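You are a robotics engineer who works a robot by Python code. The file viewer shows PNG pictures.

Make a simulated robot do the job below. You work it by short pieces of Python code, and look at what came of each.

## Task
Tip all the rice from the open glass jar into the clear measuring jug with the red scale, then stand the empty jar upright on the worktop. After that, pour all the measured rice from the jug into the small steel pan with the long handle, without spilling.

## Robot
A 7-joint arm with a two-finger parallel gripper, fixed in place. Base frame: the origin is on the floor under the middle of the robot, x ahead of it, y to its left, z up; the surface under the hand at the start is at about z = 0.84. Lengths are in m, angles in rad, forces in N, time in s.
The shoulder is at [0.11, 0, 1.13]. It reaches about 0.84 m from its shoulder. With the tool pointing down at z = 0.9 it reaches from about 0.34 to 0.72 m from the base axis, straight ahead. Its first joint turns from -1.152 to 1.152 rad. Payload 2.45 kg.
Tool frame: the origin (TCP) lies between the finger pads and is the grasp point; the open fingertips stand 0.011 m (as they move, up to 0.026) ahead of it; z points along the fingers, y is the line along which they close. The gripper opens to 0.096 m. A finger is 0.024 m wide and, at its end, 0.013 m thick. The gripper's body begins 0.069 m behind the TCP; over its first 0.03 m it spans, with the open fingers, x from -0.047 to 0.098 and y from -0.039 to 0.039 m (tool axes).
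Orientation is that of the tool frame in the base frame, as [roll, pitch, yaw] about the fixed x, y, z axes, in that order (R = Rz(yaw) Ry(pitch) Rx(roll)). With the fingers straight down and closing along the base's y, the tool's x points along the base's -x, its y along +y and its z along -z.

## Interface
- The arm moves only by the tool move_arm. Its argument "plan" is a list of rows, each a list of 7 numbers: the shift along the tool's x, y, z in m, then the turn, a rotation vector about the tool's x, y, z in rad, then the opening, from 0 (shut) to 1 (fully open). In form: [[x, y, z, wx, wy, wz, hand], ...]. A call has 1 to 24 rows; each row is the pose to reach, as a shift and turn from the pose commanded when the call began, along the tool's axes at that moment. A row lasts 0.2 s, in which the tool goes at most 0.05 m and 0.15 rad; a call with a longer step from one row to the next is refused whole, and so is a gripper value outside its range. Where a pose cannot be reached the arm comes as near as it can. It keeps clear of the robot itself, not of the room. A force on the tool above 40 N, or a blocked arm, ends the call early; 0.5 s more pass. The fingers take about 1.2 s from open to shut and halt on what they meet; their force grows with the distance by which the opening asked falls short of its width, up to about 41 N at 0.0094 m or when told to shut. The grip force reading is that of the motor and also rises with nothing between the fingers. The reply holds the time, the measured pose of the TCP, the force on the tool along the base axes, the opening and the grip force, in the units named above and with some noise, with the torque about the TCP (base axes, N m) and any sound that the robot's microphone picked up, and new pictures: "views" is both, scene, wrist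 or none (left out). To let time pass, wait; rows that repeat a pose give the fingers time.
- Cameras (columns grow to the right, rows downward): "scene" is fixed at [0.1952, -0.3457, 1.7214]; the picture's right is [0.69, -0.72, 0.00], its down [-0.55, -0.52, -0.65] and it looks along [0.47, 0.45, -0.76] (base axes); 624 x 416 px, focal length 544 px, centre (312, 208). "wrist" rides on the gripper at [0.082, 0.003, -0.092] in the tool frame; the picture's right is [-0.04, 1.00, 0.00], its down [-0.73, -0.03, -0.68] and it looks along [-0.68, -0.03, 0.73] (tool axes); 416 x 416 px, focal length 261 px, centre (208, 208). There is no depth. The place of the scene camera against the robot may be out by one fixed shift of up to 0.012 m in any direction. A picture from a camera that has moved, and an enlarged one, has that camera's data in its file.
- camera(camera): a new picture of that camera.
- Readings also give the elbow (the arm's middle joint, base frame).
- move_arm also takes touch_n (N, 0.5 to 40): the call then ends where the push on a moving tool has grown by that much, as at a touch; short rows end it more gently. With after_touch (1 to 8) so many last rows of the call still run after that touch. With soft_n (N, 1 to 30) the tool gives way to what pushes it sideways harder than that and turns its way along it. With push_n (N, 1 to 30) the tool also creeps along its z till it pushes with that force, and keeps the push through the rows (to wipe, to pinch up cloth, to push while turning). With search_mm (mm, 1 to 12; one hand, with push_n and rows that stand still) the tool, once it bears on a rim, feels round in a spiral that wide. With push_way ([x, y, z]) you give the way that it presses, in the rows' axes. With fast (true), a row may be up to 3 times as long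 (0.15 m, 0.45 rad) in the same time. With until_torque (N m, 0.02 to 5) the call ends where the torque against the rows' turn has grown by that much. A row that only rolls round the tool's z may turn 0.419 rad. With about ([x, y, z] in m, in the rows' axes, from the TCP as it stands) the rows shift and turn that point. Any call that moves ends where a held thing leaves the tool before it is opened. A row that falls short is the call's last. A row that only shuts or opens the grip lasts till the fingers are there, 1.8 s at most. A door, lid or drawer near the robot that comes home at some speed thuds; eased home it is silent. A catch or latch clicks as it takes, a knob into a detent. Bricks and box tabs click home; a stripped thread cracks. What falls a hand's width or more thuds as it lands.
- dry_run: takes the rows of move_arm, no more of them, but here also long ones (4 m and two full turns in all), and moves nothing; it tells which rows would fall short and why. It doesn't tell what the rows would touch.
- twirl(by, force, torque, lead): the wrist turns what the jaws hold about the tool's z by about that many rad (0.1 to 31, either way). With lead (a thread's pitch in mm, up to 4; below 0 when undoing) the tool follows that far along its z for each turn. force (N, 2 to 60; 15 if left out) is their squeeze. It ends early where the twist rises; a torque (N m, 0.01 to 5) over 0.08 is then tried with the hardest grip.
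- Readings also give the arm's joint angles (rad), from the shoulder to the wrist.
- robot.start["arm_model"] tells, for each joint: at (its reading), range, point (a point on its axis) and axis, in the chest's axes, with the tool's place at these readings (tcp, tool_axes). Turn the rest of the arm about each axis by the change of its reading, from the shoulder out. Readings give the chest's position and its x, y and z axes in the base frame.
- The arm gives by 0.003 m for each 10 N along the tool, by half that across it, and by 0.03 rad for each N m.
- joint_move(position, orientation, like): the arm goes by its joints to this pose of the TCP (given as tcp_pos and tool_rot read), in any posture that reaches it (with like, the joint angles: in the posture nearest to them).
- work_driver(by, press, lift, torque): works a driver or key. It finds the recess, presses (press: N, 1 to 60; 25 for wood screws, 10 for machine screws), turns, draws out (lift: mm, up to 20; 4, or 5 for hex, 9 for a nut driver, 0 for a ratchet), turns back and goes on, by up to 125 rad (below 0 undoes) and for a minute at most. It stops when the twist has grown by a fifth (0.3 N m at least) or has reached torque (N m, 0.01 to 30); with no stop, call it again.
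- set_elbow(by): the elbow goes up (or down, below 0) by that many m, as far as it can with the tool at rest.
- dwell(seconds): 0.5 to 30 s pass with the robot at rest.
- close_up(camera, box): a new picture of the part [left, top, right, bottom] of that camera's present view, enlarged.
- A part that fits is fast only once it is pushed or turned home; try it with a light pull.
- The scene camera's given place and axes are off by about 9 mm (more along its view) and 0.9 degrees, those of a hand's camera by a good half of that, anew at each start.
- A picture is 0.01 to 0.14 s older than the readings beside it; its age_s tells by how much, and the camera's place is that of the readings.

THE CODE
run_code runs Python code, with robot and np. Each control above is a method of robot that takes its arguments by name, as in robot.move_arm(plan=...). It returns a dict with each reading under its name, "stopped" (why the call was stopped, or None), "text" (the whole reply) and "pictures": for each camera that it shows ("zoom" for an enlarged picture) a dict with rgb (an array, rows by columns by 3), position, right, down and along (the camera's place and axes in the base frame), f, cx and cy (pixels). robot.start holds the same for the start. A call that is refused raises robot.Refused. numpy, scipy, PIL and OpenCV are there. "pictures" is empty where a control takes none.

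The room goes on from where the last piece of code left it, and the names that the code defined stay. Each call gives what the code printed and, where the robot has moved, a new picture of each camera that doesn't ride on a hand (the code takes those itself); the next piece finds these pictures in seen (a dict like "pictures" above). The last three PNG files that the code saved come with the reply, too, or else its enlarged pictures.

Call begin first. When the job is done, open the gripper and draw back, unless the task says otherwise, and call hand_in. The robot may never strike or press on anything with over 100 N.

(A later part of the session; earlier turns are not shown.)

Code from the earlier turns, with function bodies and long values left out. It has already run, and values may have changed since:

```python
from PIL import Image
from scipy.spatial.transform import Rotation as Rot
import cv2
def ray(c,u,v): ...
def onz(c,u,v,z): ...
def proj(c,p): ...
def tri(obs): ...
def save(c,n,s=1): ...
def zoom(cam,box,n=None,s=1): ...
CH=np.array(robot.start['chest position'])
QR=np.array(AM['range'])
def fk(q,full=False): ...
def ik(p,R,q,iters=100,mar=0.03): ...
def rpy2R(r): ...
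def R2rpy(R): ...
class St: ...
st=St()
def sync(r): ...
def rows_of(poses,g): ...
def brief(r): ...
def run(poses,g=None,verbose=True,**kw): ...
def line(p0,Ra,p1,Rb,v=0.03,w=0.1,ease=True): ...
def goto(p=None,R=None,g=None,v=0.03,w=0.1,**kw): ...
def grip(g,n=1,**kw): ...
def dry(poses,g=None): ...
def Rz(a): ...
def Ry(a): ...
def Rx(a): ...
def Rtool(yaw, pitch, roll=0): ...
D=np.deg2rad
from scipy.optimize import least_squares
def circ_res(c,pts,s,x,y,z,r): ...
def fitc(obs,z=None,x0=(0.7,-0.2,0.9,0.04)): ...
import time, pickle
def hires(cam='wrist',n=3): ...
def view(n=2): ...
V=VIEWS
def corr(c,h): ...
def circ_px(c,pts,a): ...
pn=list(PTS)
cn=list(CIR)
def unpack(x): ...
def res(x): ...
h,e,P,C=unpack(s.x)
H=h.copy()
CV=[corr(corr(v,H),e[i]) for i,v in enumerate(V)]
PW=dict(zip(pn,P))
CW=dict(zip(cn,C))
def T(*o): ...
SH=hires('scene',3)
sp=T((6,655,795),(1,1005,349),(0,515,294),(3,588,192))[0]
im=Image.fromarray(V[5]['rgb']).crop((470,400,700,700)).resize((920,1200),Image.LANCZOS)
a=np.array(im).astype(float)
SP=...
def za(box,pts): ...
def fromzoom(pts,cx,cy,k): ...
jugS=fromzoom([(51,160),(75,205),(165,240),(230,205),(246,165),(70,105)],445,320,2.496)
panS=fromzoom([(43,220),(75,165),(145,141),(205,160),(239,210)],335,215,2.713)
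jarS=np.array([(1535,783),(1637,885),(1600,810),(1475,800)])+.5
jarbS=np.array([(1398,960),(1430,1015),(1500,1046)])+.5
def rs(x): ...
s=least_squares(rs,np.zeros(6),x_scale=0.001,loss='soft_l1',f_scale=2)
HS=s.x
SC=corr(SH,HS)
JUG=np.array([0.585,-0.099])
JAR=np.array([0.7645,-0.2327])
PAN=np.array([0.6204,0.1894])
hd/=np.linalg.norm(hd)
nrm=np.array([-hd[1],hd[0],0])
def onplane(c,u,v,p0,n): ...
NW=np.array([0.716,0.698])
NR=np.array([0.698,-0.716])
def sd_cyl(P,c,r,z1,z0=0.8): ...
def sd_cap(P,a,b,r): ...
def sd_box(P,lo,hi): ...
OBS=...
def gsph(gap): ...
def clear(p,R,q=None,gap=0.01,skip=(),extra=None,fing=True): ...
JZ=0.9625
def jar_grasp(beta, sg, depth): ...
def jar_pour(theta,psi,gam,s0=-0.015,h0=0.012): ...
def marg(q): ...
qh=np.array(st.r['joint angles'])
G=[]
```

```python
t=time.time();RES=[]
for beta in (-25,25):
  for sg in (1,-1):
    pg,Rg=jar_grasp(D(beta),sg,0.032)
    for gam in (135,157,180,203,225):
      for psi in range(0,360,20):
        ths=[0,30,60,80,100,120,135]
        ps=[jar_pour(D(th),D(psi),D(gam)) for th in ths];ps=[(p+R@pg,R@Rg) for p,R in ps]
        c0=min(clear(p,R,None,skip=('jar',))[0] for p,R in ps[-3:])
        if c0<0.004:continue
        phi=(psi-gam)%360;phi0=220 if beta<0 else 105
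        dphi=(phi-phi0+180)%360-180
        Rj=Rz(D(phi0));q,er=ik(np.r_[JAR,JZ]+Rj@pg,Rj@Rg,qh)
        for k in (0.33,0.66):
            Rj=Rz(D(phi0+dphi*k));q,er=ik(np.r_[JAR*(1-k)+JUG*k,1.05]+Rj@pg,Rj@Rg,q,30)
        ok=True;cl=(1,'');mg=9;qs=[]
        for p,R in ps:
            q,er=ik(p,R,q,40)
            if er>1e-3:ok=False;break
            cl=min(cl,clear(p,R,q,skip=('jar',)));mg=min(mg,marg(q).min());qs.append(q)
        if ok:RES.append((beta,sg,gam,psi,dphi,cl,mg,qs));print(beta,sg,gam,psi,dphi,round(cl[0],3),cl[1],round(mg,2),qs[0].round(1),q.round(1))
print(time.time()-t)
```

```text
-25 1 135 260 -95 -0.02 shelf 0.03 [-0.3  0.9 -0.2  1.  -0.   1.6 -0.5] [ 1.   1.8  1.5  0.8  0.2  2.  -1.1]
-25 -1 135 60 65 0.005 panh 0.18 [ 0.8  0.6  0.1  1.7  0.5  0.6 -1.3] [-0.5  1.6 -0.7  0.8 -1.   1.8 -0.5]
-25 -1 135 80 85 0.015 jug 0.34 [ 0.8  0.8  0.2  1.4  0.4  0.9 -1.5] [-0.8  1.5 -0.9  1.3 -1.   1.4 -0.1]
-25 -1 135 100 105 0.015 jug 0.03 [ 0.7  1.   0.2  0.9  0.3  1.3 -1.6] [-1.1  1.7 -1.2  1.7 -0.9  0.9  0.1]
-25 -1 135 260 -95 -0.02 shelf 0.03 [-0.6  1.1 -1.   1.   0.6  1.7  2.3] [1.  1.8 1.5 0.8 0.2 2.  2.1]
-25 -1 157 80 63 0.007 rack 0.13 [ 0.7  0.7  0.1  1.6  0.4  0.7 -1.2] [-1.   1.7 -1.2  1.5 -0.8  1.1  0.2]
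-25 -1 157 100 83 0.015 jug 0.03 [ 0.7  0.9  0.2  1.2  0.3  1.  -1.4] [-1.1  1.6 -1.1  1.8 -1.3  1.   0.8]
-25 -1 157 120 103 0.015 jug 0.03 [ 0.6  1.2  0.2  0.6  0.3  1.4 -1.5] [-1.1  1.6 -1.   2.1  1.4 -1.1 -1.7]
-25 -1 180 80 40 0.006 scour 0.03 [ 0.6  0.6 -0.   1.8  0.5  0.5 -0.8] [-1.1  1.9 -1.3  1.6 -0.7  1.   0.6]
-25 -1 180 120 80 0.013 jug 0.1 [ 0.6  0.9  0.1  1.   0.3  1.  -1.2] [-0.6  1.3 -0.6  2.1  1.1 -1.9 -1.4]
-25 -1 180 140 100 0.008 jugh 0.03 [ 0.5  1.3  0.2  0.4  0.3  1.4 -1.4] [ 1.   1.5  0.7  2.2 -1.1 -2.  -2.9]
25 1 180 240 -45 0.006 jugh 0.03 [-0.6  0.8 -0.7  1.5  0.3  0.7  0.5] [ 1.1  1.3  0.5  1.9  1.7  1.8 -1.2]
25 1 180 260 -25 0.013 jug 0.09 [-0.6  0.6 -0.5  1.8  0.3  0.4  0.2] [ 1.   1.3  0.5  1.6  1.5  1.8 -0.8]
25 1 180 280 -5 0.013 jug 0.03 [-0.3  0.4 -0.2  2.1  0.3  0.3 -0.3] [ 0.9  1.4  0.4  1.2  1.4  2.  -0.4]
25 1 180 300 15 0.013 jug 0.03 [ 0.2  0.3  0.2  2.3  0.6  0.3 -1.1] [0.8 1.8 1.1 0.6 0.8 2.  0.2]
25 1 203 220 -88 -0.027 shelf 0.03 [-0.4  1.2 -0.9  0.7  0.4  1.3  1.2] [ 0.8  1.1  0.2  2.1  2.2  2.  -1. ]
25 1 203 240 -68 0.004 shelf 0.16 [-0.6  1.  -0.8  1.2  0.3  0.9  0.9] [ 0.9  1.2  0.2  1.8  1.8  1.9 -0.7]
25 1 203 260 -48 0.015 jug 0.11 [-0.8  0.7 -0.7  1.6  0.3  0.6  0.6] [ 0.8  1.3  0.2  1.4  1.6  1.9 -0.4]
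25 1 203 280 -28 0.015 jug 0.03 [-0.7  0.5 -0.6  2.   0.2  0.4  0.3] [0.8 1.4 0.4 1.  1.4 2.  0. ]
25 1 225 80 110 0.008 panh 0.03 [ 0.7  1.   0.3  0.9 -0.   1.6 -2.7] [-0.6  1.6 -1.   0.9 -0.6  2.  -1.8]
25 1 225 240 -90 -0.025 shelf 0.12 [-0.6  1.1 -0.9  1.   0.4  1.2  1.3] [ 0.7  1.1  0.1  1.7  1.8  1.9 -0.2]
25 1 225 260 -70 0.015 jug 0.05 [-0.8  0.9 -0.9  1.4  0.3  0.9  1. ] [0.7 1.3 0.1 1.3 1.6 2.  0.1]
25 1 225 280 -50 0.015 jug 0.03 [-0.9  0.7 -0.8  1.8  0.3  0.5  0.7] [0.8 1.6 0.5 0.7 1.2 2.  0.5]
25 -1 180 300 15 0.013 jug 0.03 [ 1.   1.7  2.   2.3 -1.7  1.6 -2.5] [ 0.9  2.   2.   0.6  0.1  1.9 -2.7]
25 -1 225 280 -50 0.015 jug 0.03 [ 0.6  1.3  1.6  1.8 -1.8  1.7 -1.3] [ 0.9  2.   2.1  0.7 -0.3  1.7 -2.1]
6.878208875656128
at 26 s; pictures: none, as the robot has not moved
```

```python
def evalp(beta,sg,gam,psi,phi0,show=False,thmax=135):
    pg,Rg=jar_grasp(D(beta),sg,0.032)
    ths=[0,20,40,60,80,90,100,110,120,128,thmax]
    ps=[jar_pour(D(th),D(psi),D(gam)) for th in ths];ps=[(p+R@pg,R@Rg) for p,R in ps]
    phi=(psi-gam)%360;dphi=(phi-phi0+180)%360-180
    Rj=Rz(D(phi0));q,er=ik(np.r_[JAR,JZ]+Rj@pg,Rj@Rg,qh)
    for k in (0.33,0.66):
        Rj=Rz(D(phi0+dphi*k));q,er=ik(np.r_[JAR*(1-k)+JUG*k,1.05]+Rj@pg,Rj@Rg,q,30)
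    out=[]
    for th,(p,R) in zip(ths,ps):
        q,er=ik(p,R,q,60)
        c1=clear(p,R,q,skip=('jar','jug','shelf'));c2=clear(p,R,q,skip=[k for k in OBS if k!='jug'],fing=False)
        out.append((er,marg(q).min(),c1[0],c2[0]))
        if show:print(th,p.round(3),q.round(2),round(er,4),round(c1[0],3),c1[1],round(c2[0],3),'wrist',(p-0.2166*R[:,2]).round(2))
    o=np.array(out);return o[:,0].max(),o[:,1].min(),o[:,2].min(),o[:,3].min()
for beta in (25,32):
  for gam in (190,205,220):
    for psi in (240,250,260,270):print('B',beta,gam,psi,np.round(evalp(beta,1,gam,psi,105),3))
for beta in (-25,-32):
  for gam in (140,155,170):
    for psi in (60,70,80,90):print('A',beta,gam,psi,np.round(evalp(beta,-1,gam,psi,240),3))
```

```text
B 25 190 240 [0.    0.09  0.018 0.014]
B 25 190 250 [0.    0.134 0.027 0.014]
B 25 190 260 [0.    0.158 0.038 0.014]
B 25 190 270 [0.    0.088 0.049 0.014]
B 25 205 240 [0.    0.143 0.033 0.015]
B 25 205 250 [0.    0.136 0.043 0.015]
B 25 205 260 [0.    0.097 0.053 0.015]
B 25 205 270 [0.    0.037 0.06  0.015]
B 25 220 240 [0.    0.118 0.043 0.015]
B 25 220 250 [0.    0.105 0.052 0.015]
B 25 220 260 [0.    0.063 0.059 0.015]
B 25 220 270 [0.    0.03  0.067 0.015]
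B 32 190 240 [0.    0.044 0.017 0.015]
B 32 190 250 [0.    0.107 0.029 0.015]
B 32 190 260 [0.    0.133 0.038 0.015]
B 32 190 270 [0.    0.184 0.048 0.015]
B 32 205 240 [0.    0.091 0.033 0.018]
B 32 205 250 [0.    0.12  0.043 0.018]
B 32 205 260 [0.    0.107 0.053 0.018]
B 32 205 270 [0.    0.069 0.06  0.018]
B 32 220 240 [0.    0.085 0.043 0.019]
B 32 220 250 [0.    0.089 0.053 0.019]
B 32 220 260 [0.    0.064 0.061 0.019]
B 32 220 270 [0.    0.03  0.068 0.019]
A -25 140 60 [0.    0.252 0.005 0.015]
A -25 140 70 [0.    0.371 0.014 0.015]
A -25 140 80 [0.    0.274 0.014 0.015]
A -25 140 90 [0.    0.108 0.016 0.015]
A -25 155 60 [0.    0.39  0.004 0.015]
A -25 155 70 [0.    0.284 0.004 0.015]
A -25 155 80 [0.    0.129 0.005 0.015]
A -25 155 90 [0.    0.03  0.019 0.015]
A -25 170 60 [ 0.     0.3   -0.01   0.014]
A -25 170 70 [ 0.     0.167 -0.006  0.014]
A -25 170 80 [0.    0.031 0.001 0.014]
A -25 170 90 [0.    0.03  0.019 0.014]
A -32 140 60 [0.    0.136 0.028 0.019]
A -32 140 70 [0.    0.176 0.035 0.019]
A -32 140 80 [0.    0.219 0.036 0.019]
A -32 140 90 [0.    0.045 0.026 0.019]
A -32 155 60 [0.    0.171 0.021 0.018]
A -32 155 70 [0.    0.174 0.015 0.018]
A -32 155 80 [0.    0.03  0.013 0.018]
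A -32 155 90 [0.    0.03  0.036 0.018]
A -32 170 60 [ 0.     0.165 -0.002  0.015]
A -32 170 70 [0.    0.042 0.001 0.015]
A -32 170 80 [0.    0.03  0.025 0.015]
A -32 170 90 [0.    0.03  0.027 0.015]
at 26 s; pictures: none, as the robot has not moved
```

```python
BETA=D(28)
print(evalp(28,1,192,262,110,True))
pg,Rg=jar_grasp(BETA,1,0.032);print(pg,Rg)
for phi in (100,105,110,115,120):
    Rj=Rz(D(phi));p=np.r_[JAR,JZ]+Rj@pg;R=Rj@Rg
    for dz in (0,0.06,0.10):
        q,er=ik(p+[0,0,dz],R,qh);print(phi,dz,p.round(3),q.round(2),round(er,4),clear(p+[0,0,dz],R,q,0.04,skip=('jar',)))
```

```text
0 [0.615 0.07  1.015] [-0.78  0.65 -0.72  1.8   0.34  0.42  0.32] 0.0001 0.091 pan 0.125 wrist [0.52 0.1  1.21]
20 [0.614 0.062 1.047] [-0.3   0.44 -0.29  1.87  0.64  0.39 -0.04] 0.0 0.126 pan 0.123 wrist [0.51 0.03 1.23]
40 [0.611 0.042 1.075] [ 0.18  0.4   0.06  1.91  1.09  0.55 -0.49] 0.0 0.124 spout 0.12 wrist [ 0.5  -0.05  1.24]
60 [0.606 0.004 1.095] [ 0.46  0.48  0.14  1.9   1.34  0.89 -0.71] 0.0 0.111 spout 0.111 wrist [ 0.49 -0.14  1.21]
80 [ 0.598 -0.05   1.102] [ 0.66  0.65  0.15  1.82  1.42  1.24 -0.76] 0.0 0.096 jugh 0.09 wrist [ 0.47 -0.22  1.16]
90 [ 0.594 -0.076  1.093] [ 0.74  0.78  0.17  1.76  1.45  1.39 -0.76] 0.0001 0.077 jugh 0.065 wrist [ 0.47 -0.25  1.11]
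100 [ 0.592 -0.093  1.093] [ 0.79  0.88  0.2   1.71  1.48  1.52 -0.73] 0.0 0.071 jugh 0.052 wrist [ 0.47 -0.27  1.08]
110 [ 0.59  -0.109  1.09 ] [ 0.84  0.98  0.24  1.66  1.51  1.62 -0.69] 0.0 0.064 jugh 0.039 wrist [ 0.47 -0.28  1.04]
120 [ 0.588 -0.125  1.084] [ 0.88  1.09  0.27  1.6   1.55  1.72 -0.65] 0.0 0.056 jugh 0.027 wrist [ 0.46 -0.29  1.01]
128 [ 0.586 -0.137  1.078] [ 0.9   1.18  0.31  1.56  1.58  1.79 -0.61] 0.0 0.049 jugh 0.019 wrist [ 0.46 -0.29  0.98]
135 [ 0.585 -0.146  1.071] [ 0.91  1.26  0.34  1.52  1.61  1.84 -0.57] 0.0 0.042 jugh 0.015 wrist [ 0.47 -0.28  0.95]
(np.float64(0.00011132831988446392), np.float64(0.1645116043934578), np.float64(0.04248882007499716), np.float64(0.014852987135231359))
[ 0.047   0.0037 -0.009 ] [[ 0.      1.     -0.    ]
 [ 0.8829  0.     -0.4695]
 [-0.4695  0.     -0.8829]]
100 0 [ 0.753 -0.187  0.953] [ 0.33  1.1  -0.09  0.93  0.48  0.74 -0.82] 0.0001 (np.float64(0.029233481091814194), 'jug')
100 0.06 [ 0.753 -0.187  0.953] [ 0.31  1.02 -0.12  0.88  0.46  0.86 -0.76] 0.0001 (np.float64(0.06190340426149844), 'jug')
100 0.1 [ 0.753 -0.187  0.953] [ 0.31  0.98 -0.14  0.82  0.44  0.95 -0.72] 0.0002 (np.float64(0.09686164616675211), 'jug')
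105 0 [ 0.749 -0.188  0.953] [ 0.36  1.11 -0.06  0.91  0.48  0.78 -0.92] 0.0002 (np.float64(0.040265626695415016), 'jug')
105 0.06 [ 0.749 -0.188  0.953] [ 0.34  1.03 -0.09  0.87  0.47  0.9  -0.87] 0.0001 (np.float64(0.06808669172967473), 'jug')
105 0.1 [ 0.749 -0.188  0.953] [ 0.34  0.99 -0.11  0.8   0.46  0.99 -0.83] 0.0 (np.float64(0.10118334415808707), 'jug')
110 0 [ 0.745 -0.19   0.953] [ 0.38  1.12 -0.03  0.88  0.49  0.82 -1.02] 0.0 (np.float64(0.050507884246022136), 'jug')
110 0.06 [ 0.745 -0.19   0.953] [ 0.37  1.04 -0.07  0.84  0.48  0.94 -0.97] 0.0002 (np.float64(0.07562147695520081), 'jug')
110 0.1 [ 0.745 -0.19   0.953] [ 0.36  1.01 -0.09  0.77  0.47  1.04 -0.92] 0.0 (np.float64(0.10666891457185347), 'jug')
115 0 [ 0.741 -0.192  0.953] [ 0.41  1.14 -0.01  0.85  0.49  0.88 -1.11] 0.0 (np.float64(0.0536734695752185), 'jug')
115 0.06 [ 0.741 -0.192  0.953] [ 0.39  1.06 -0.05  0.8   0.48  1.   -1.06] 0.0 (np.float64(0.08139441214865263), 'jug')
115 0.1 [ 0.741 -0.192  0.953] [ 0.39  1.03 -0.07  0.73  0.48  1.09 -1.01] 0.0001 (np.float64(0.10599585934408909), 'jug')
120 0 [ 0.738 -0.194  0.953] [ 0.43  1.16  0.    0.8   0.49  0.94 -1.2 ] 0.0 (np.float64(0.058023295291388166), 'jug')
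120 0.06 [ 0.738 -0.194  0.953] [ 0.42  1.08 -0.03  0.75  0.49  1.06 -1.14] 0.0001 (np.float64(0.07872389947798401), 'jug')
120 0.1 [ 0.738 -0.194  0.953] [ 0.41  1.05 -0.05  0.68  0.48  1.16 -1.09] 0.0001 (np.float64(0.1024861654281172), 'jug')
at 26 s; pictures: none, as the robot has not moved
```

```python
def check(poses,gap=0.04,skip=(),q=None,extra=None):
    q=np.array(st.r['joint angles']) if q is None else q;cl=(1,'');mg=9;em=0
    for p,R in poses:
        q,er=ik(p,R,q,60,mar=0.0);em=max(em,er);mg=min(mg,marg(q).min())
        ex=None if extra is None else np.c_[extra[:,:3]@R.T+p,extra[:,3]]
        cl=min(cl,clear(p,R,q,gap,skip,ex))
    print('check: err %.4f margin %.2f clear %.3f %s'%(em,mg,cl[0],cl[1]),q.round(2));return em<1e-3 and cl[0]>0.005
pg[0]=0.0463
PHI=D(112);Rj=Rz(PHI);PG=np.r_[JAR,JZ]+Rj@pg;RG=Rj@Rg
path=line(st.p,st.R,PG+[0,0,0.12],RG)
if check(path,0.096):
    r=run(path,0.45)
    r=goto(PG+[0,0,0.065])
    v=view(3);save(v,'a.png')
```

```text
check: err 0.0002 margin 0.67 clear 0.083 jug [ 0.38  1.01 -0.06  0.7   0.44  1.11 -0.92]
t 29.0 p [0.7441, -0.1917, 1.0751] rot [-3.132, 0.49, -2.748] F [0.3, 0.1, 0.1] T [-0.02, 0.03, 0.01] gap 0.0432 0.1 q [0.391, 1.009, -0.037, 0.691, 0.412, 1.112, -0.92]  
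   >> joints allow a turn about the tool's z of: [4.014, -2.269]
t 30.4 p [0.746, -0.1929, 1.0218] rot [-3.13, 0.491, -2.748] F [-0.7, 0.0, 0.0] T [-0.03, -0.04, 0.0] gap 0.0432 0.1 q [0.398, 1.045, -0.012, 0.805, 0.426, 0.967, -0.981]  
   >> joints allow a turn about the tool's z of: [4.189, -2.269]
at 31 s; pictures: scene, a.png
```

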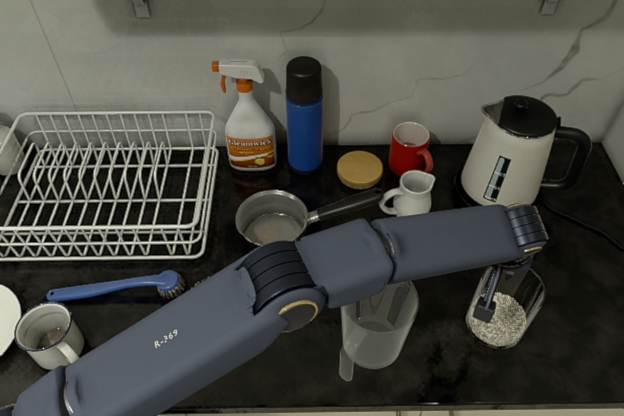

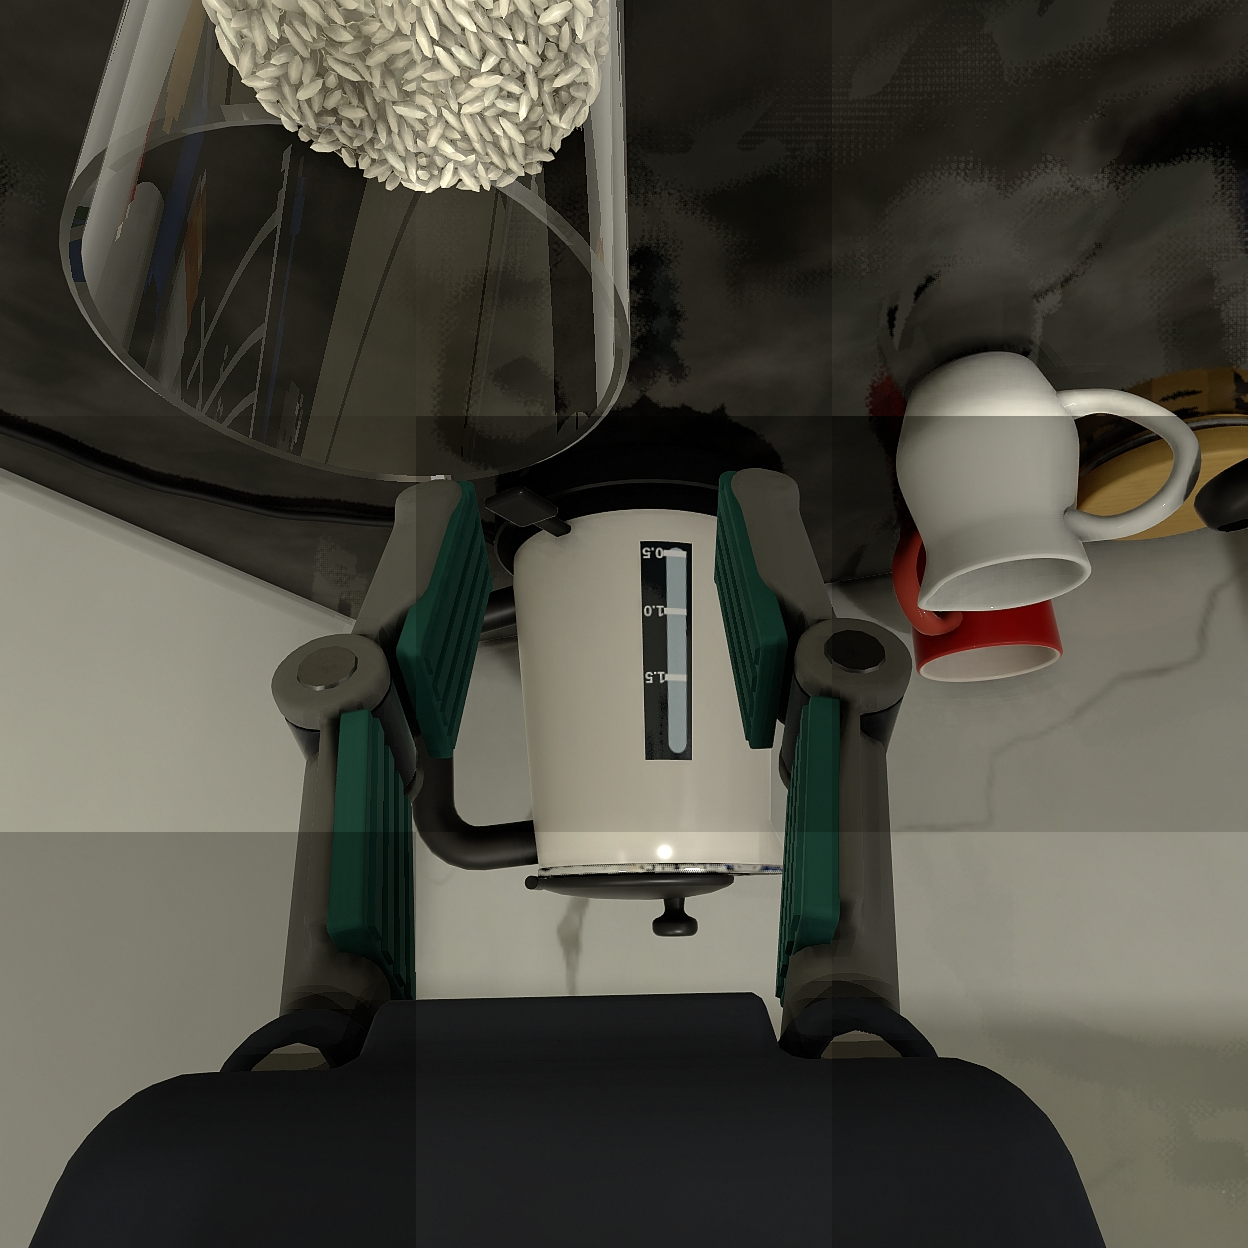

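```python
c=corr(v,H)
rim=[(59,240),(75,178),(150,122),(240,103),(560,212),(610,270),(631,340),(600,425),(520,468),(430,481),(300,465),(180,412),(100,340)]
print(fitc([(c,np.array(rim)+.5,1)],None,(0.76,-0.23,0.96,0.05)))
for z in (0.96,0.9625,0.965):print(z,fitc([(c,np.array(rim)+.5,1)],z,(0.76,-0.23,0.96,0.05)))
def toolpt(c,u,vv,ax,val):
    o,d=ray(c,u,vv);o=c['tR'].T@(o-c['tp']);d=c['tR'].T@d;return o+d*(val-o[ax])/d[ax]
for cc in (v,c):
    print([toolpt(cc,u,w,0,x).round(4) for u,w,x in ((470,482,0.012),(724,474,0.012),(490,570,-0.012),(716,566,-0.012),(415,655,0.012),(765,648,0.012))])
```

```text
(array([ 0.6309, -0.233 ,  1.064 ,  0.    ]), np.float64(9.98308607454614e-10))
0.96 (array([ 0.769 , -0.2327,  0.0518]), np.float64(0.0004053917570171318))
0.9625 (array([ 0.7657, -0.2327,  0.0505]), np.float64(0.00039564857261257456))
0.965 (array([ 0.7623, -0.2327,  0.0493]), np.float64(0.0003859053882070436))
[array([ 0.012 , -0.0242,  0.0206]), array([0.012 , 0.0182, 0.0203]), array([-0.012 , -0.0254,  0.027 ]), array([-0.012 ,  0.0183,  0.026 ]), array([ 0.012 , -0.0255, -0.0203]), array([ 0.012 ,  0.0195, -0.0209])]
[array([ 0.012 , -0.0232,  0.0274]), array([0.012 , 0.0226, 0.0273]), array([-0.012 , -0.0237,  0.0322]), array([-0.012 ,  0.0226,  0.0312]), array([ 0.012 , -0.0247, -0.0169]), array([ 0.012 ,  0.0236, -0.0176])]
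at 31 s; pictures: none, as the robot has not moved
```

```python
print(PG,st.p)
r=goto(PG,v=0.01,touch_n=4)
r=robot.dwell(seconds=1);brief(r);F0=r
print(Rot.from_matrix(rpy2R(r['tool_rot'])@RG.T).as_rotvec(), Rj.T@(np.array(r['tcp_pos'])-np.r_[JAR,JZ]))
v=view(2);save(v,'a.png')
```

```text
[ 0.7437 -0.1912  0.9535] [ 0.7437 -0.1912  1.0185]
t 33.9 p [0.7459, -0.193, 0.9556] rot [-3.132, 0.491, -2.748] F [-0.4, 0.4, -0.4] T [0.0, 0.02, 0.0] gap 0.0432 0.1 q [0.41, 1.131, 0.017, 0.859, 0.438, 0.838, -1.04]  
   >> joints allow a turn about the tool's z of: [4.189, -2.269]
t 34.9 p [0.746, -0.193, 0.956] rot [-3.13, 0.491, -2.748] F [0.7, -0.3, -0.3] T [0.02, -0.05, 0.0] gap 0.0432 0.0 q [0.41, 1.131, 0.017, 0.859, 0.438, 0.838, -1.04]  
   >> mean force: [0.26, -0.05, -0.15]
[-0.0086 -0.006   0.0042] [ 0.0437  0.0023 -0.0065]
at 35 s; pictures: scene, a.png
```

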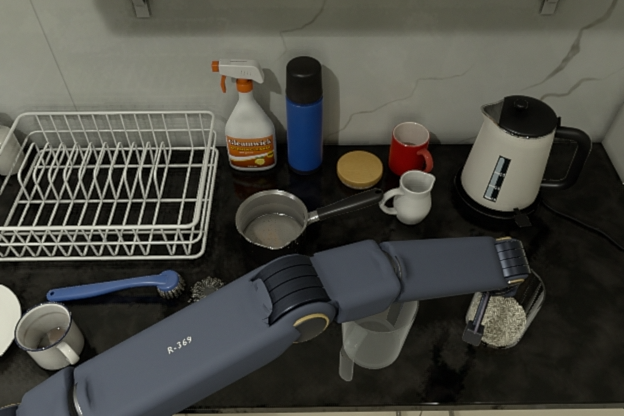

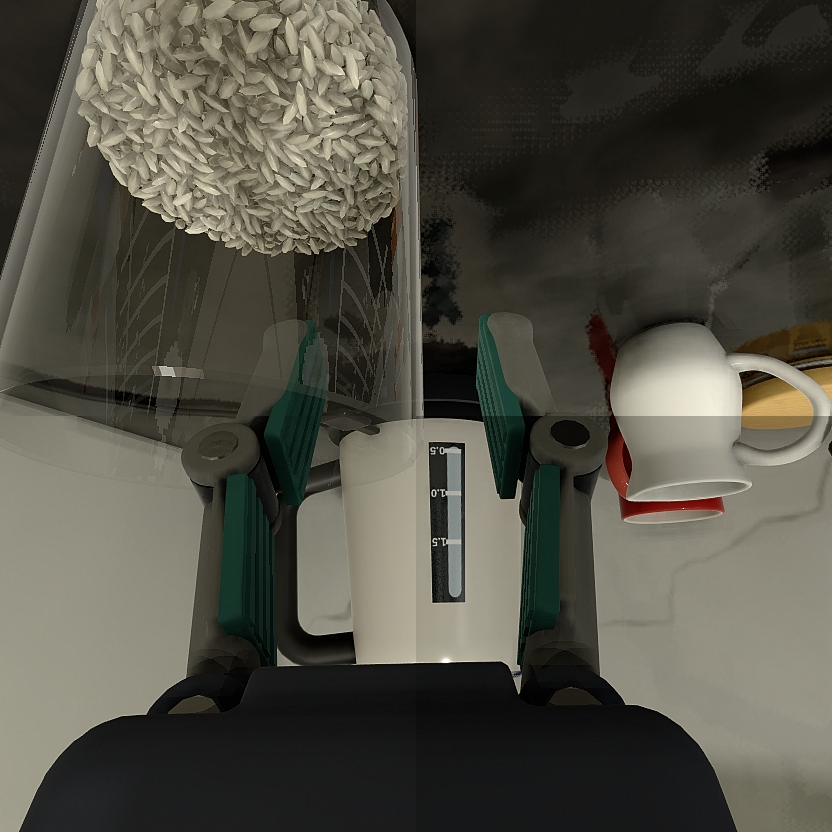

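```python
dR=Rot.from_rotvec([0.0086,0.006,-0.0042]).as_matrix()
r=goto(st.p+Rj@np.array([0.0018,0.001,-0.0025]),dR@st.R)
print(Rot.from_matrix(rpy2R(r['tool_rot'])@RG.T).as_rotvec(), Rj.T@(np.array(r['tcp_pos'])-np.r_[JAR,JZ]))
for g in (0.3,0.2,0.14):
    r=grip(g,2)
v=view(2);save(v,'a.png')
```

```text
t 35.9 p [0.7434, -0.1912, 0.9535] rot [-3.141, 0.489, -2.762] F [-0.6, -0.4, 0.2] T [0.03, -0.01, -0.03] gap 0.0432 0.0 q [0.408, 1.129, 0.017, 0.869, 0.44, 0.834, -1.03]  
   >> joints allow a turn about the tool's z of: [4.189, -2.269]
[-0.0004 -0.0005 -0.0047] [ 0.0464  0.004  -0.009 ]
t 37.1 p [0.7434, -0.1912, 0.9536] rot [-3.141, 0.489, -2.762] F [0.5, -0.1, -0.3] T [0.01, 0.03, -0.01] gap 0.0291 0.1 q [0.408, 1.129, 0.017, 0.869, 0.44, 0.834, -1.03]  
   >> mean force: [0.16, -0.15, 0.1]
   >> joints allow a turn about the tool's z of: [4.189, -2.269]
t 38.1 p [0.7434, -0.1912, 0.9536] rot [-3.141, 0.489, -2.762] F [-0.8, -1.0, 0.4] T [0.01, 0.03, 0.02] gap 0.0191 0.1 q [0.408, 1.129, 0.017, 0.869, 0.44, 0.834, -1.03]  
   >> mean force: [0.1, -0.1, -0.16]
   >> joints allow a turn about the tool's z of: [4.189, -2.269]
t 39.7 p [0.7434, -0.1912, 0.9536] rot [-3.141, 0.489, -2.762] F [-0.2, 0.4, 0.1] T [-0.03, 0.02, 0.01] gap 0.0136 0.1 q [0.408, 1.129, 0.017, 0.869, 0.44, 0.834, -1.03]  
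   >> mean force: [0.17, 0.0, 0.05]
   >> joints allow a turn about the tool's z of: [4.189, -2.269]
at 40 s; pictures: scene, a.png
```

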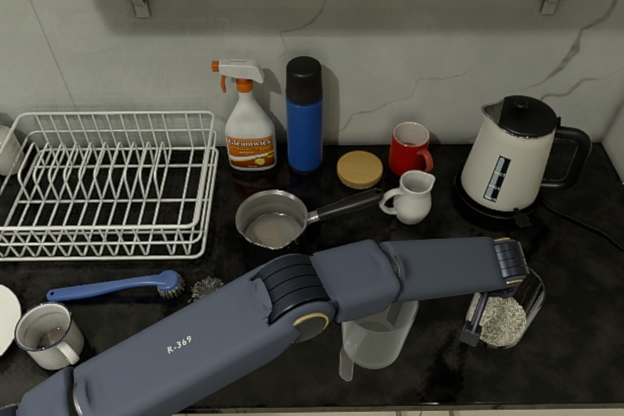

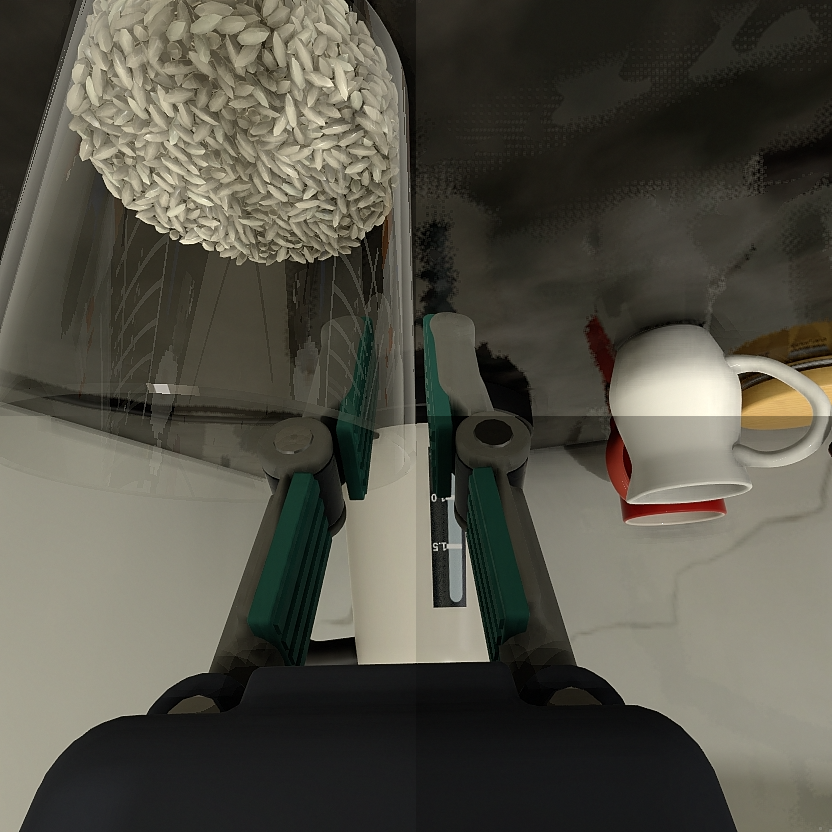

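```python
r=grip(0.06,2)
r=grip(0.0,3)
r=robot.dwell(seconds=1);brief(r)
v=view(2);save(v,'a.png');VJ0=v
```

```text
t 41.3 p [0.7435, -0.1915, 0.9536] rot [3.137, 0.489, -2.765] F [0.5, -0.3, -0.6] T [0.08, 0.14, -0.03] gap 0.0072 7.9 q [0.41, 1.133, 0.017, 0.86, 0.442, 0.841, -1.028]  
   >> mean force: [0.58, -0.2, -0.07]
   >> joints allow a turn about the tool's z of: [4.189, -2.269]
t 46.9 p [0.7434, -0.1914, 0.9536] rot [3.136, 0.489, -2.765] F [0.7, -0.5, 0.2] T [0.12, 0.08, -0.01] gap 0.0072 7.5 q [0.41, 1.133, 0.017, 0.859, 0.442, 0.843, -1.028]  
   >> mean force: [0.85, -0.68, 0.29]
   >> joints allow a turn about the tool's z of: [4.189, -2.269]
t 47.9 p [0.7434, -0.1914, 0.9536] rot [3.136, 0.489, -2.765] F [1.5, -0.1, 0.6] T [0.11, 0.05, 0.01] gap 0.0072 8.0 q [0.41, 1.134, 0.017, 0.859, 0.442, 0.845, -1.028]  
   >> mean force: [0.77, -0.33, 0.04]
at 48 s; pictures: scene, a.png
```

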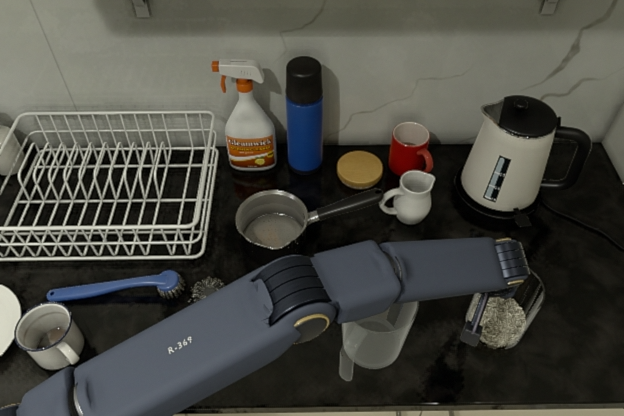

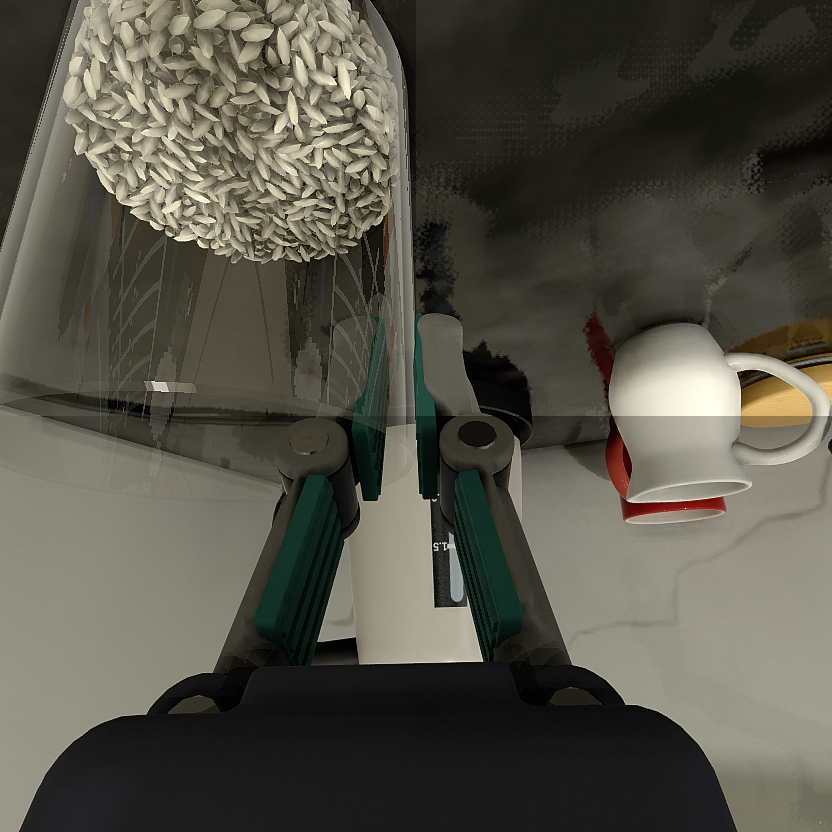

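```python
r=grip(0.16,1)
r=grip(0.0,1)
r=robot.dwell(seconds=1);brief(r)
```

```text
t 49.2 p [0.7434, -0.1914, 0.9535] rot [3.135, 0.488, -2.766] F [0.3, -0.1, -1.2] T [-0.02, -0.05, -0.02] gap 0.0153 0.2 q [0.41, 1.134, 0.017, 0.859, 0.442, 0.845, -1.028]  
   >> mean force: [0.59, 0.15, 0.17]
   >> joints allow a turn about the tool's z of: [4.189, -2.269]
t 50.4 p [0.7431, -0.191, 0.9534] rot [3.125, 0.489, -2.772] F [0.6, 0.1, 0.1] T [0.26, 0.13, -0.03] gap 0.0069 41.2 q [0.412, 1.138, 0.019, 0.852, 0.443, 0.855, -1.025]  
   >> mean force: [0.03, 0.18, -0.13]
   >> joints allow a turn about the tool's z of: [4.189, -2.269]
t 51.4 p [0.7431, -0.191, 0.9534] rot [3.125, 0.488, -2.77] F [-0.4, 0.7, -0.4] T [0.27, 0.1, 0.02] gap 0.0069 41.3 q [0.412, 1.138, 0.019, 0.85, 0.443, 0.857, -1.025]  
   >> mean force: [0.13, 0.62, 0.2]
at 51 s; pictures: scene
```

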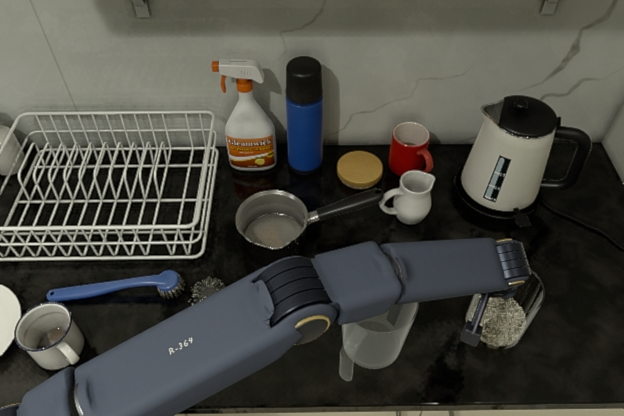

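```python
GRASP_CMD=(st.p.copy(),st.R.copy())
VJ1=view(2)
r=goto(st.p+[0,0,0.03],v=0.006)
r=robot.dwell(seconds=2);brief(r)
VJ2=view(2);save(VJ2,'a.png')
def blend(a,b,n):
    g=lambda x:cv2.cvtColor(x['rgb'],cv2.COLOR_RGB2GRAY)
    Image.fromarray(np.dstack([g(a),g(b),g(b)])).save(n)
blend(VJ1,VJ2,'b.png')
```

```text
t 54.2 p [0.744, -0.1921, 0.9826] rot [3.135, 0.491, -2.768] F [-1.4, 0.4, -0.5] T [0.06, 0.02, -0.06] gap 0.0033 11.9 q [0.41, 1.086, 0.012, 0.853, 0.433, 0.892, -1.002]  
   >> joints allow a turn about the tool's z of: [4.189, -2.269]
t 56.4 p [0.7441, -0.1914, 0.984] rot [3.135, 0.486, -2.771] F [-1.5, -0.5, -0.2] T [-0.03, 0.07, -0.09] gap 0.0026 38.3 q [0.407, 1.089, 0.01, 0.848, 0.431, 0.894, -0.998]  
   >> mean force: [-1.76, -0.6, -0.03]
at 57 s; pictures: scene, a.png, b.png
```

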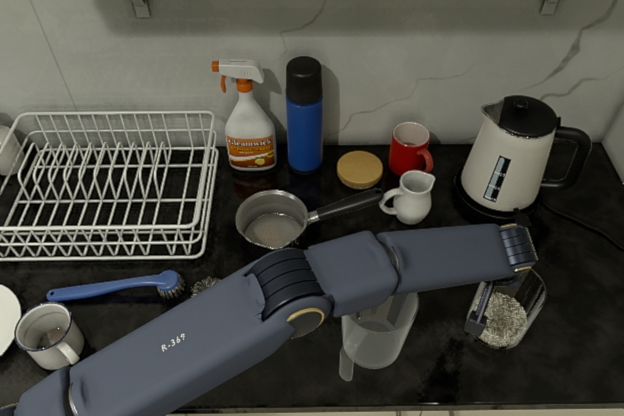

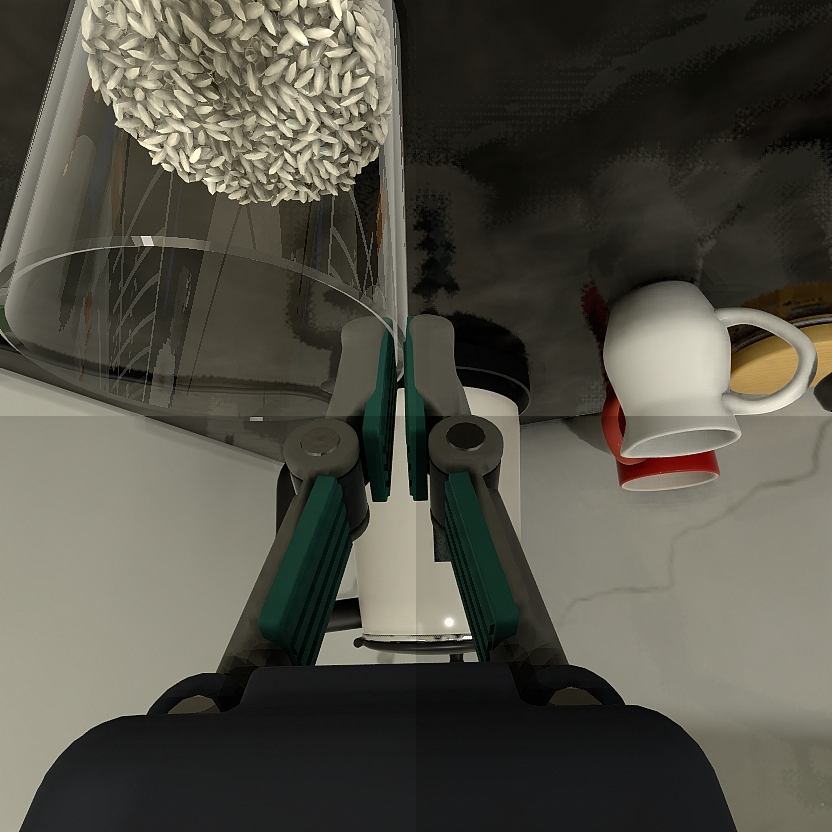

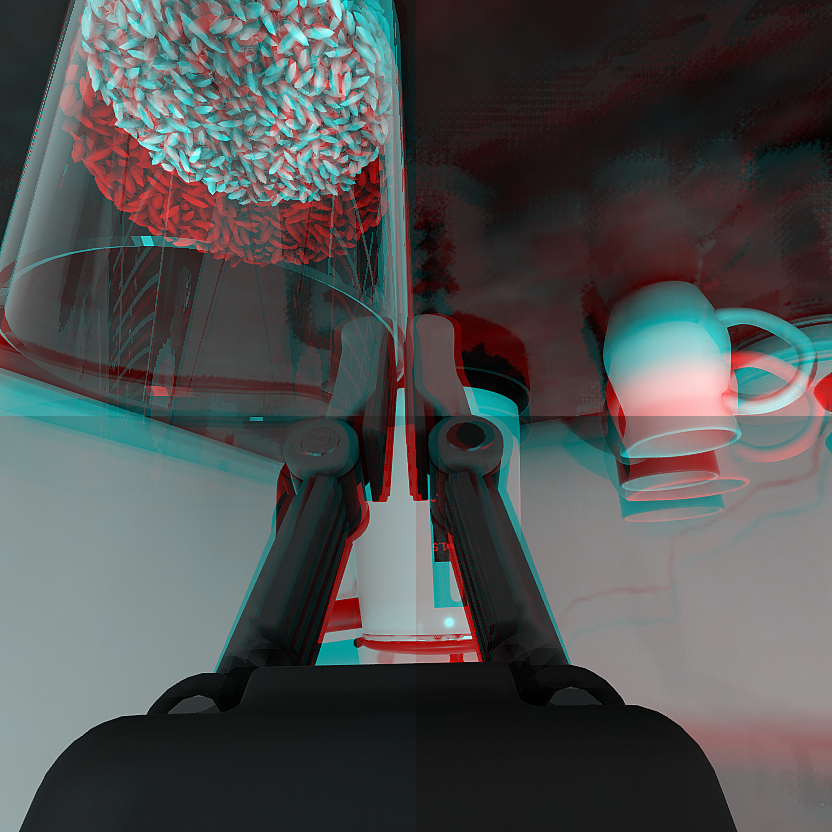

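```python
r=grip(0.3,1)
blend(VJ0,VJ1,'b.png')
save(VJ1,'c.png')
zz=zoom('wrist',[130,130,280,280],'a.png',2)
```

```text
t 57.7 p [0.7442, -0.1914, 0.9841] rot [3.135, 0.487, -2.762] F [0.6, -0.1, -0.1] T [0.02, 0.04, 0.01] gap 0.0295 0.5 q [0.41, 1.091, 0.012, 0.843, 0.431, 0.901, -1.005]  
   >> mean force: [-0.19, -0.23, -0.43]
   >> joints allow a turn about the tool's z of: [4.189, -2.269]
at 58 s; pictures: scene, b.png, c.png, a.png
```

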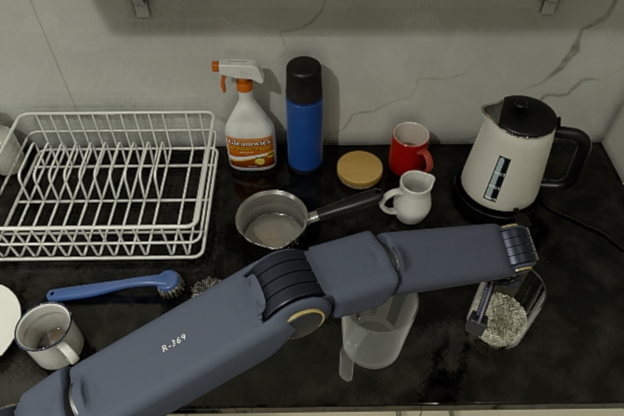

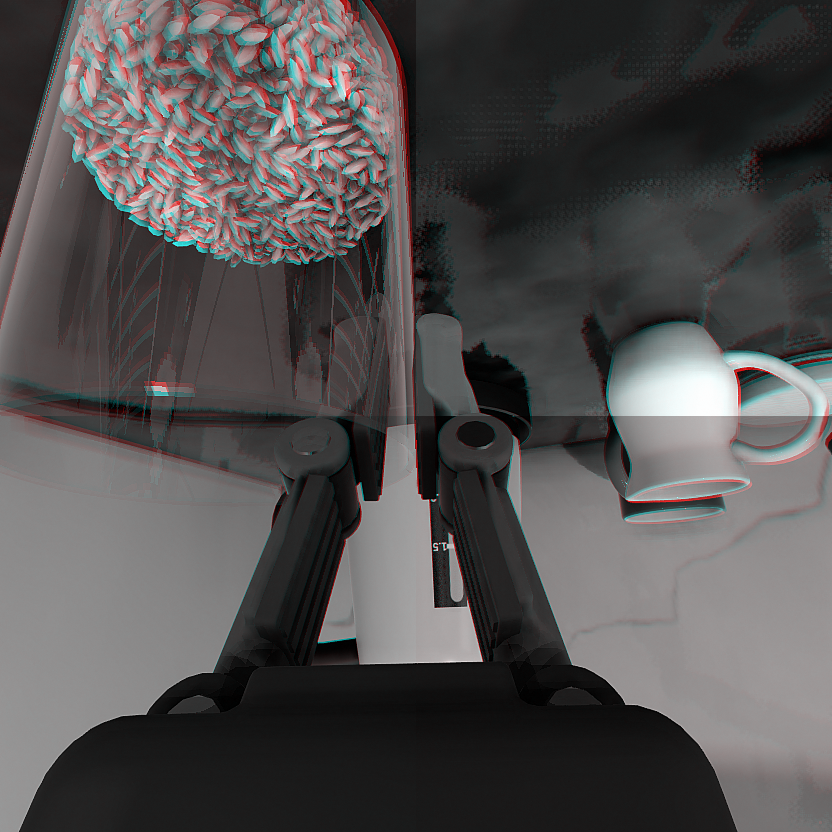

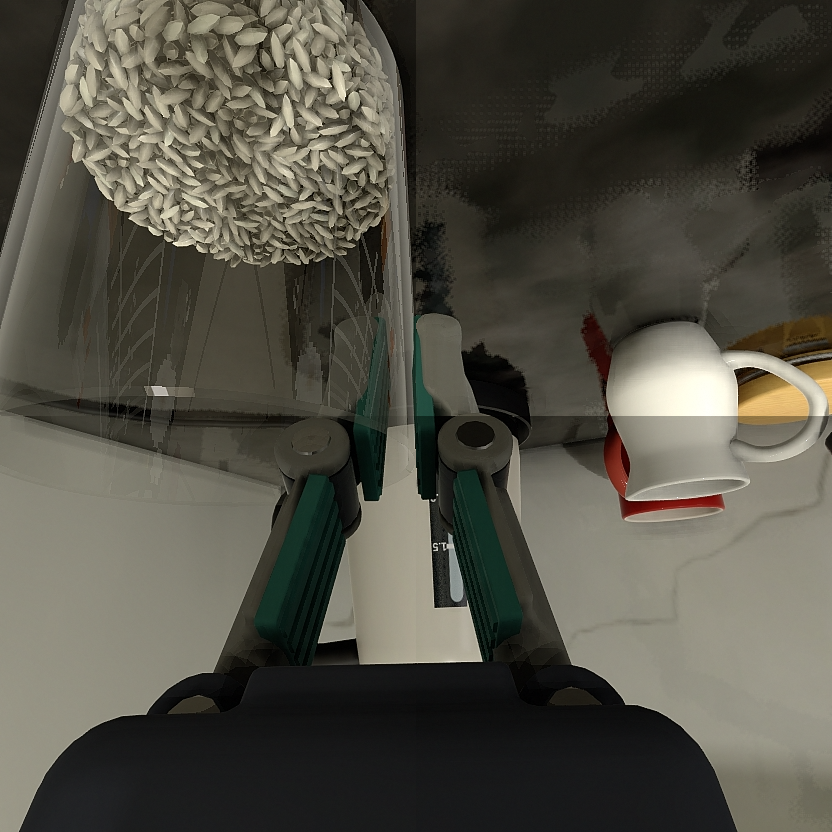

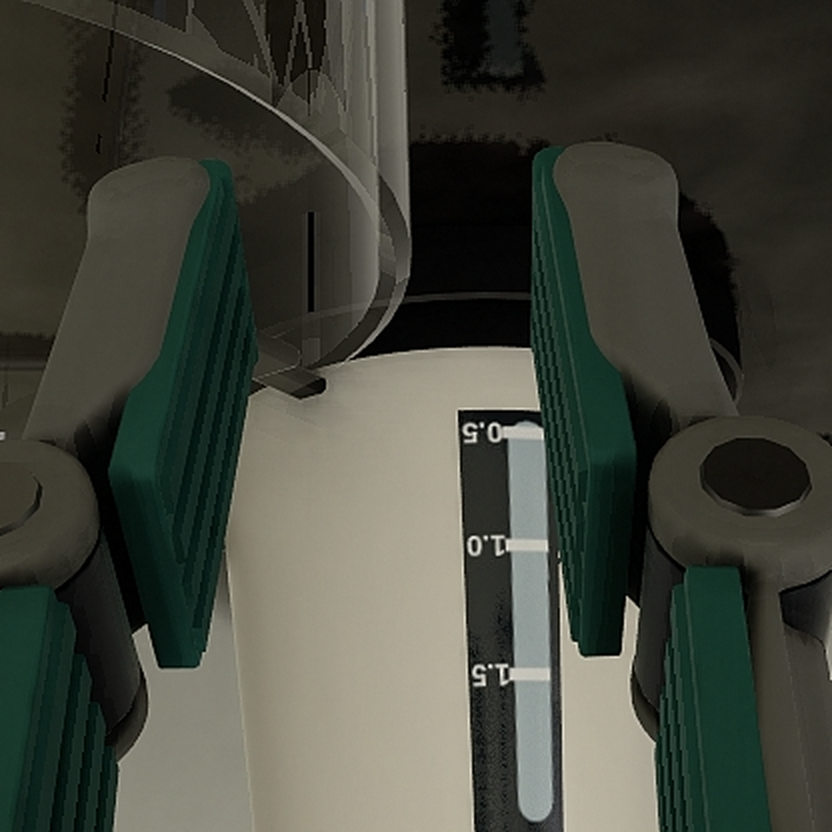

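```python
r=goto(st.p+[0,0,0.035],g=0.45,v=0.015)
v=view(3);save(v,'a.png')
def edge_circle(c,a,band=12,show=None,z=None,ths=None):
    # overlay helper
    th=np.linspace(0,2*np.pi,90);P=np.c_[a[0]+a[3]*np.cos(th),a[1]+a[3]*np.sin(th),np.full_like(th,a[2])]
    return proj(c,P)
def overlay(c,Ps,n,crop=None,s=1,gain=1):
    im=np.clip(c['rgb'].astype(float)*gain,0,255).astype(np.uint8)
    for P,col in Ps:
        for u in proj(c,P):
            if np.all(np.abs(u)<1e4):cv2.circle(im,(int(u[0]),int(u[1])),1,col,-1)
    im=Image.fromarray(im)
    if crop:im=im.crop(crop)
    if s!=1:im=im.resize((int(im.width*s),int(im.height*s)),Image.LANCZOS)
    im.save(n)
def circ(x,y,z,r,n=72):
    th=np.linspace(0,2*np.pi,n,endpoint=False);return np.c_[x+r*np.cos(th),y+r*np.sin(th),np.full_like(th,z)]
overlay(corr(v,H),[(circ(0.7657,-0.2327,0.9625,0.0505),(255,0,0))],'a.png',(0,0,832,624),1.5,1.5)
```

```text
t 59.3 p [0.7437, -0.1919, 1.0174] rot [3.135, 0.487, -2.762] F [0.0, -1.0, 0.1] T [-0.01, 0.03, 0.01] gap 0.0425 0.1 q [0.405, 1.049, 0.003, 0.806, 0.415, 0.972, -0.969]  
   >> joints allow a turn about the tool's z of: [4.189, -2.269]
at 60 s; pictures: scene, a.png
```

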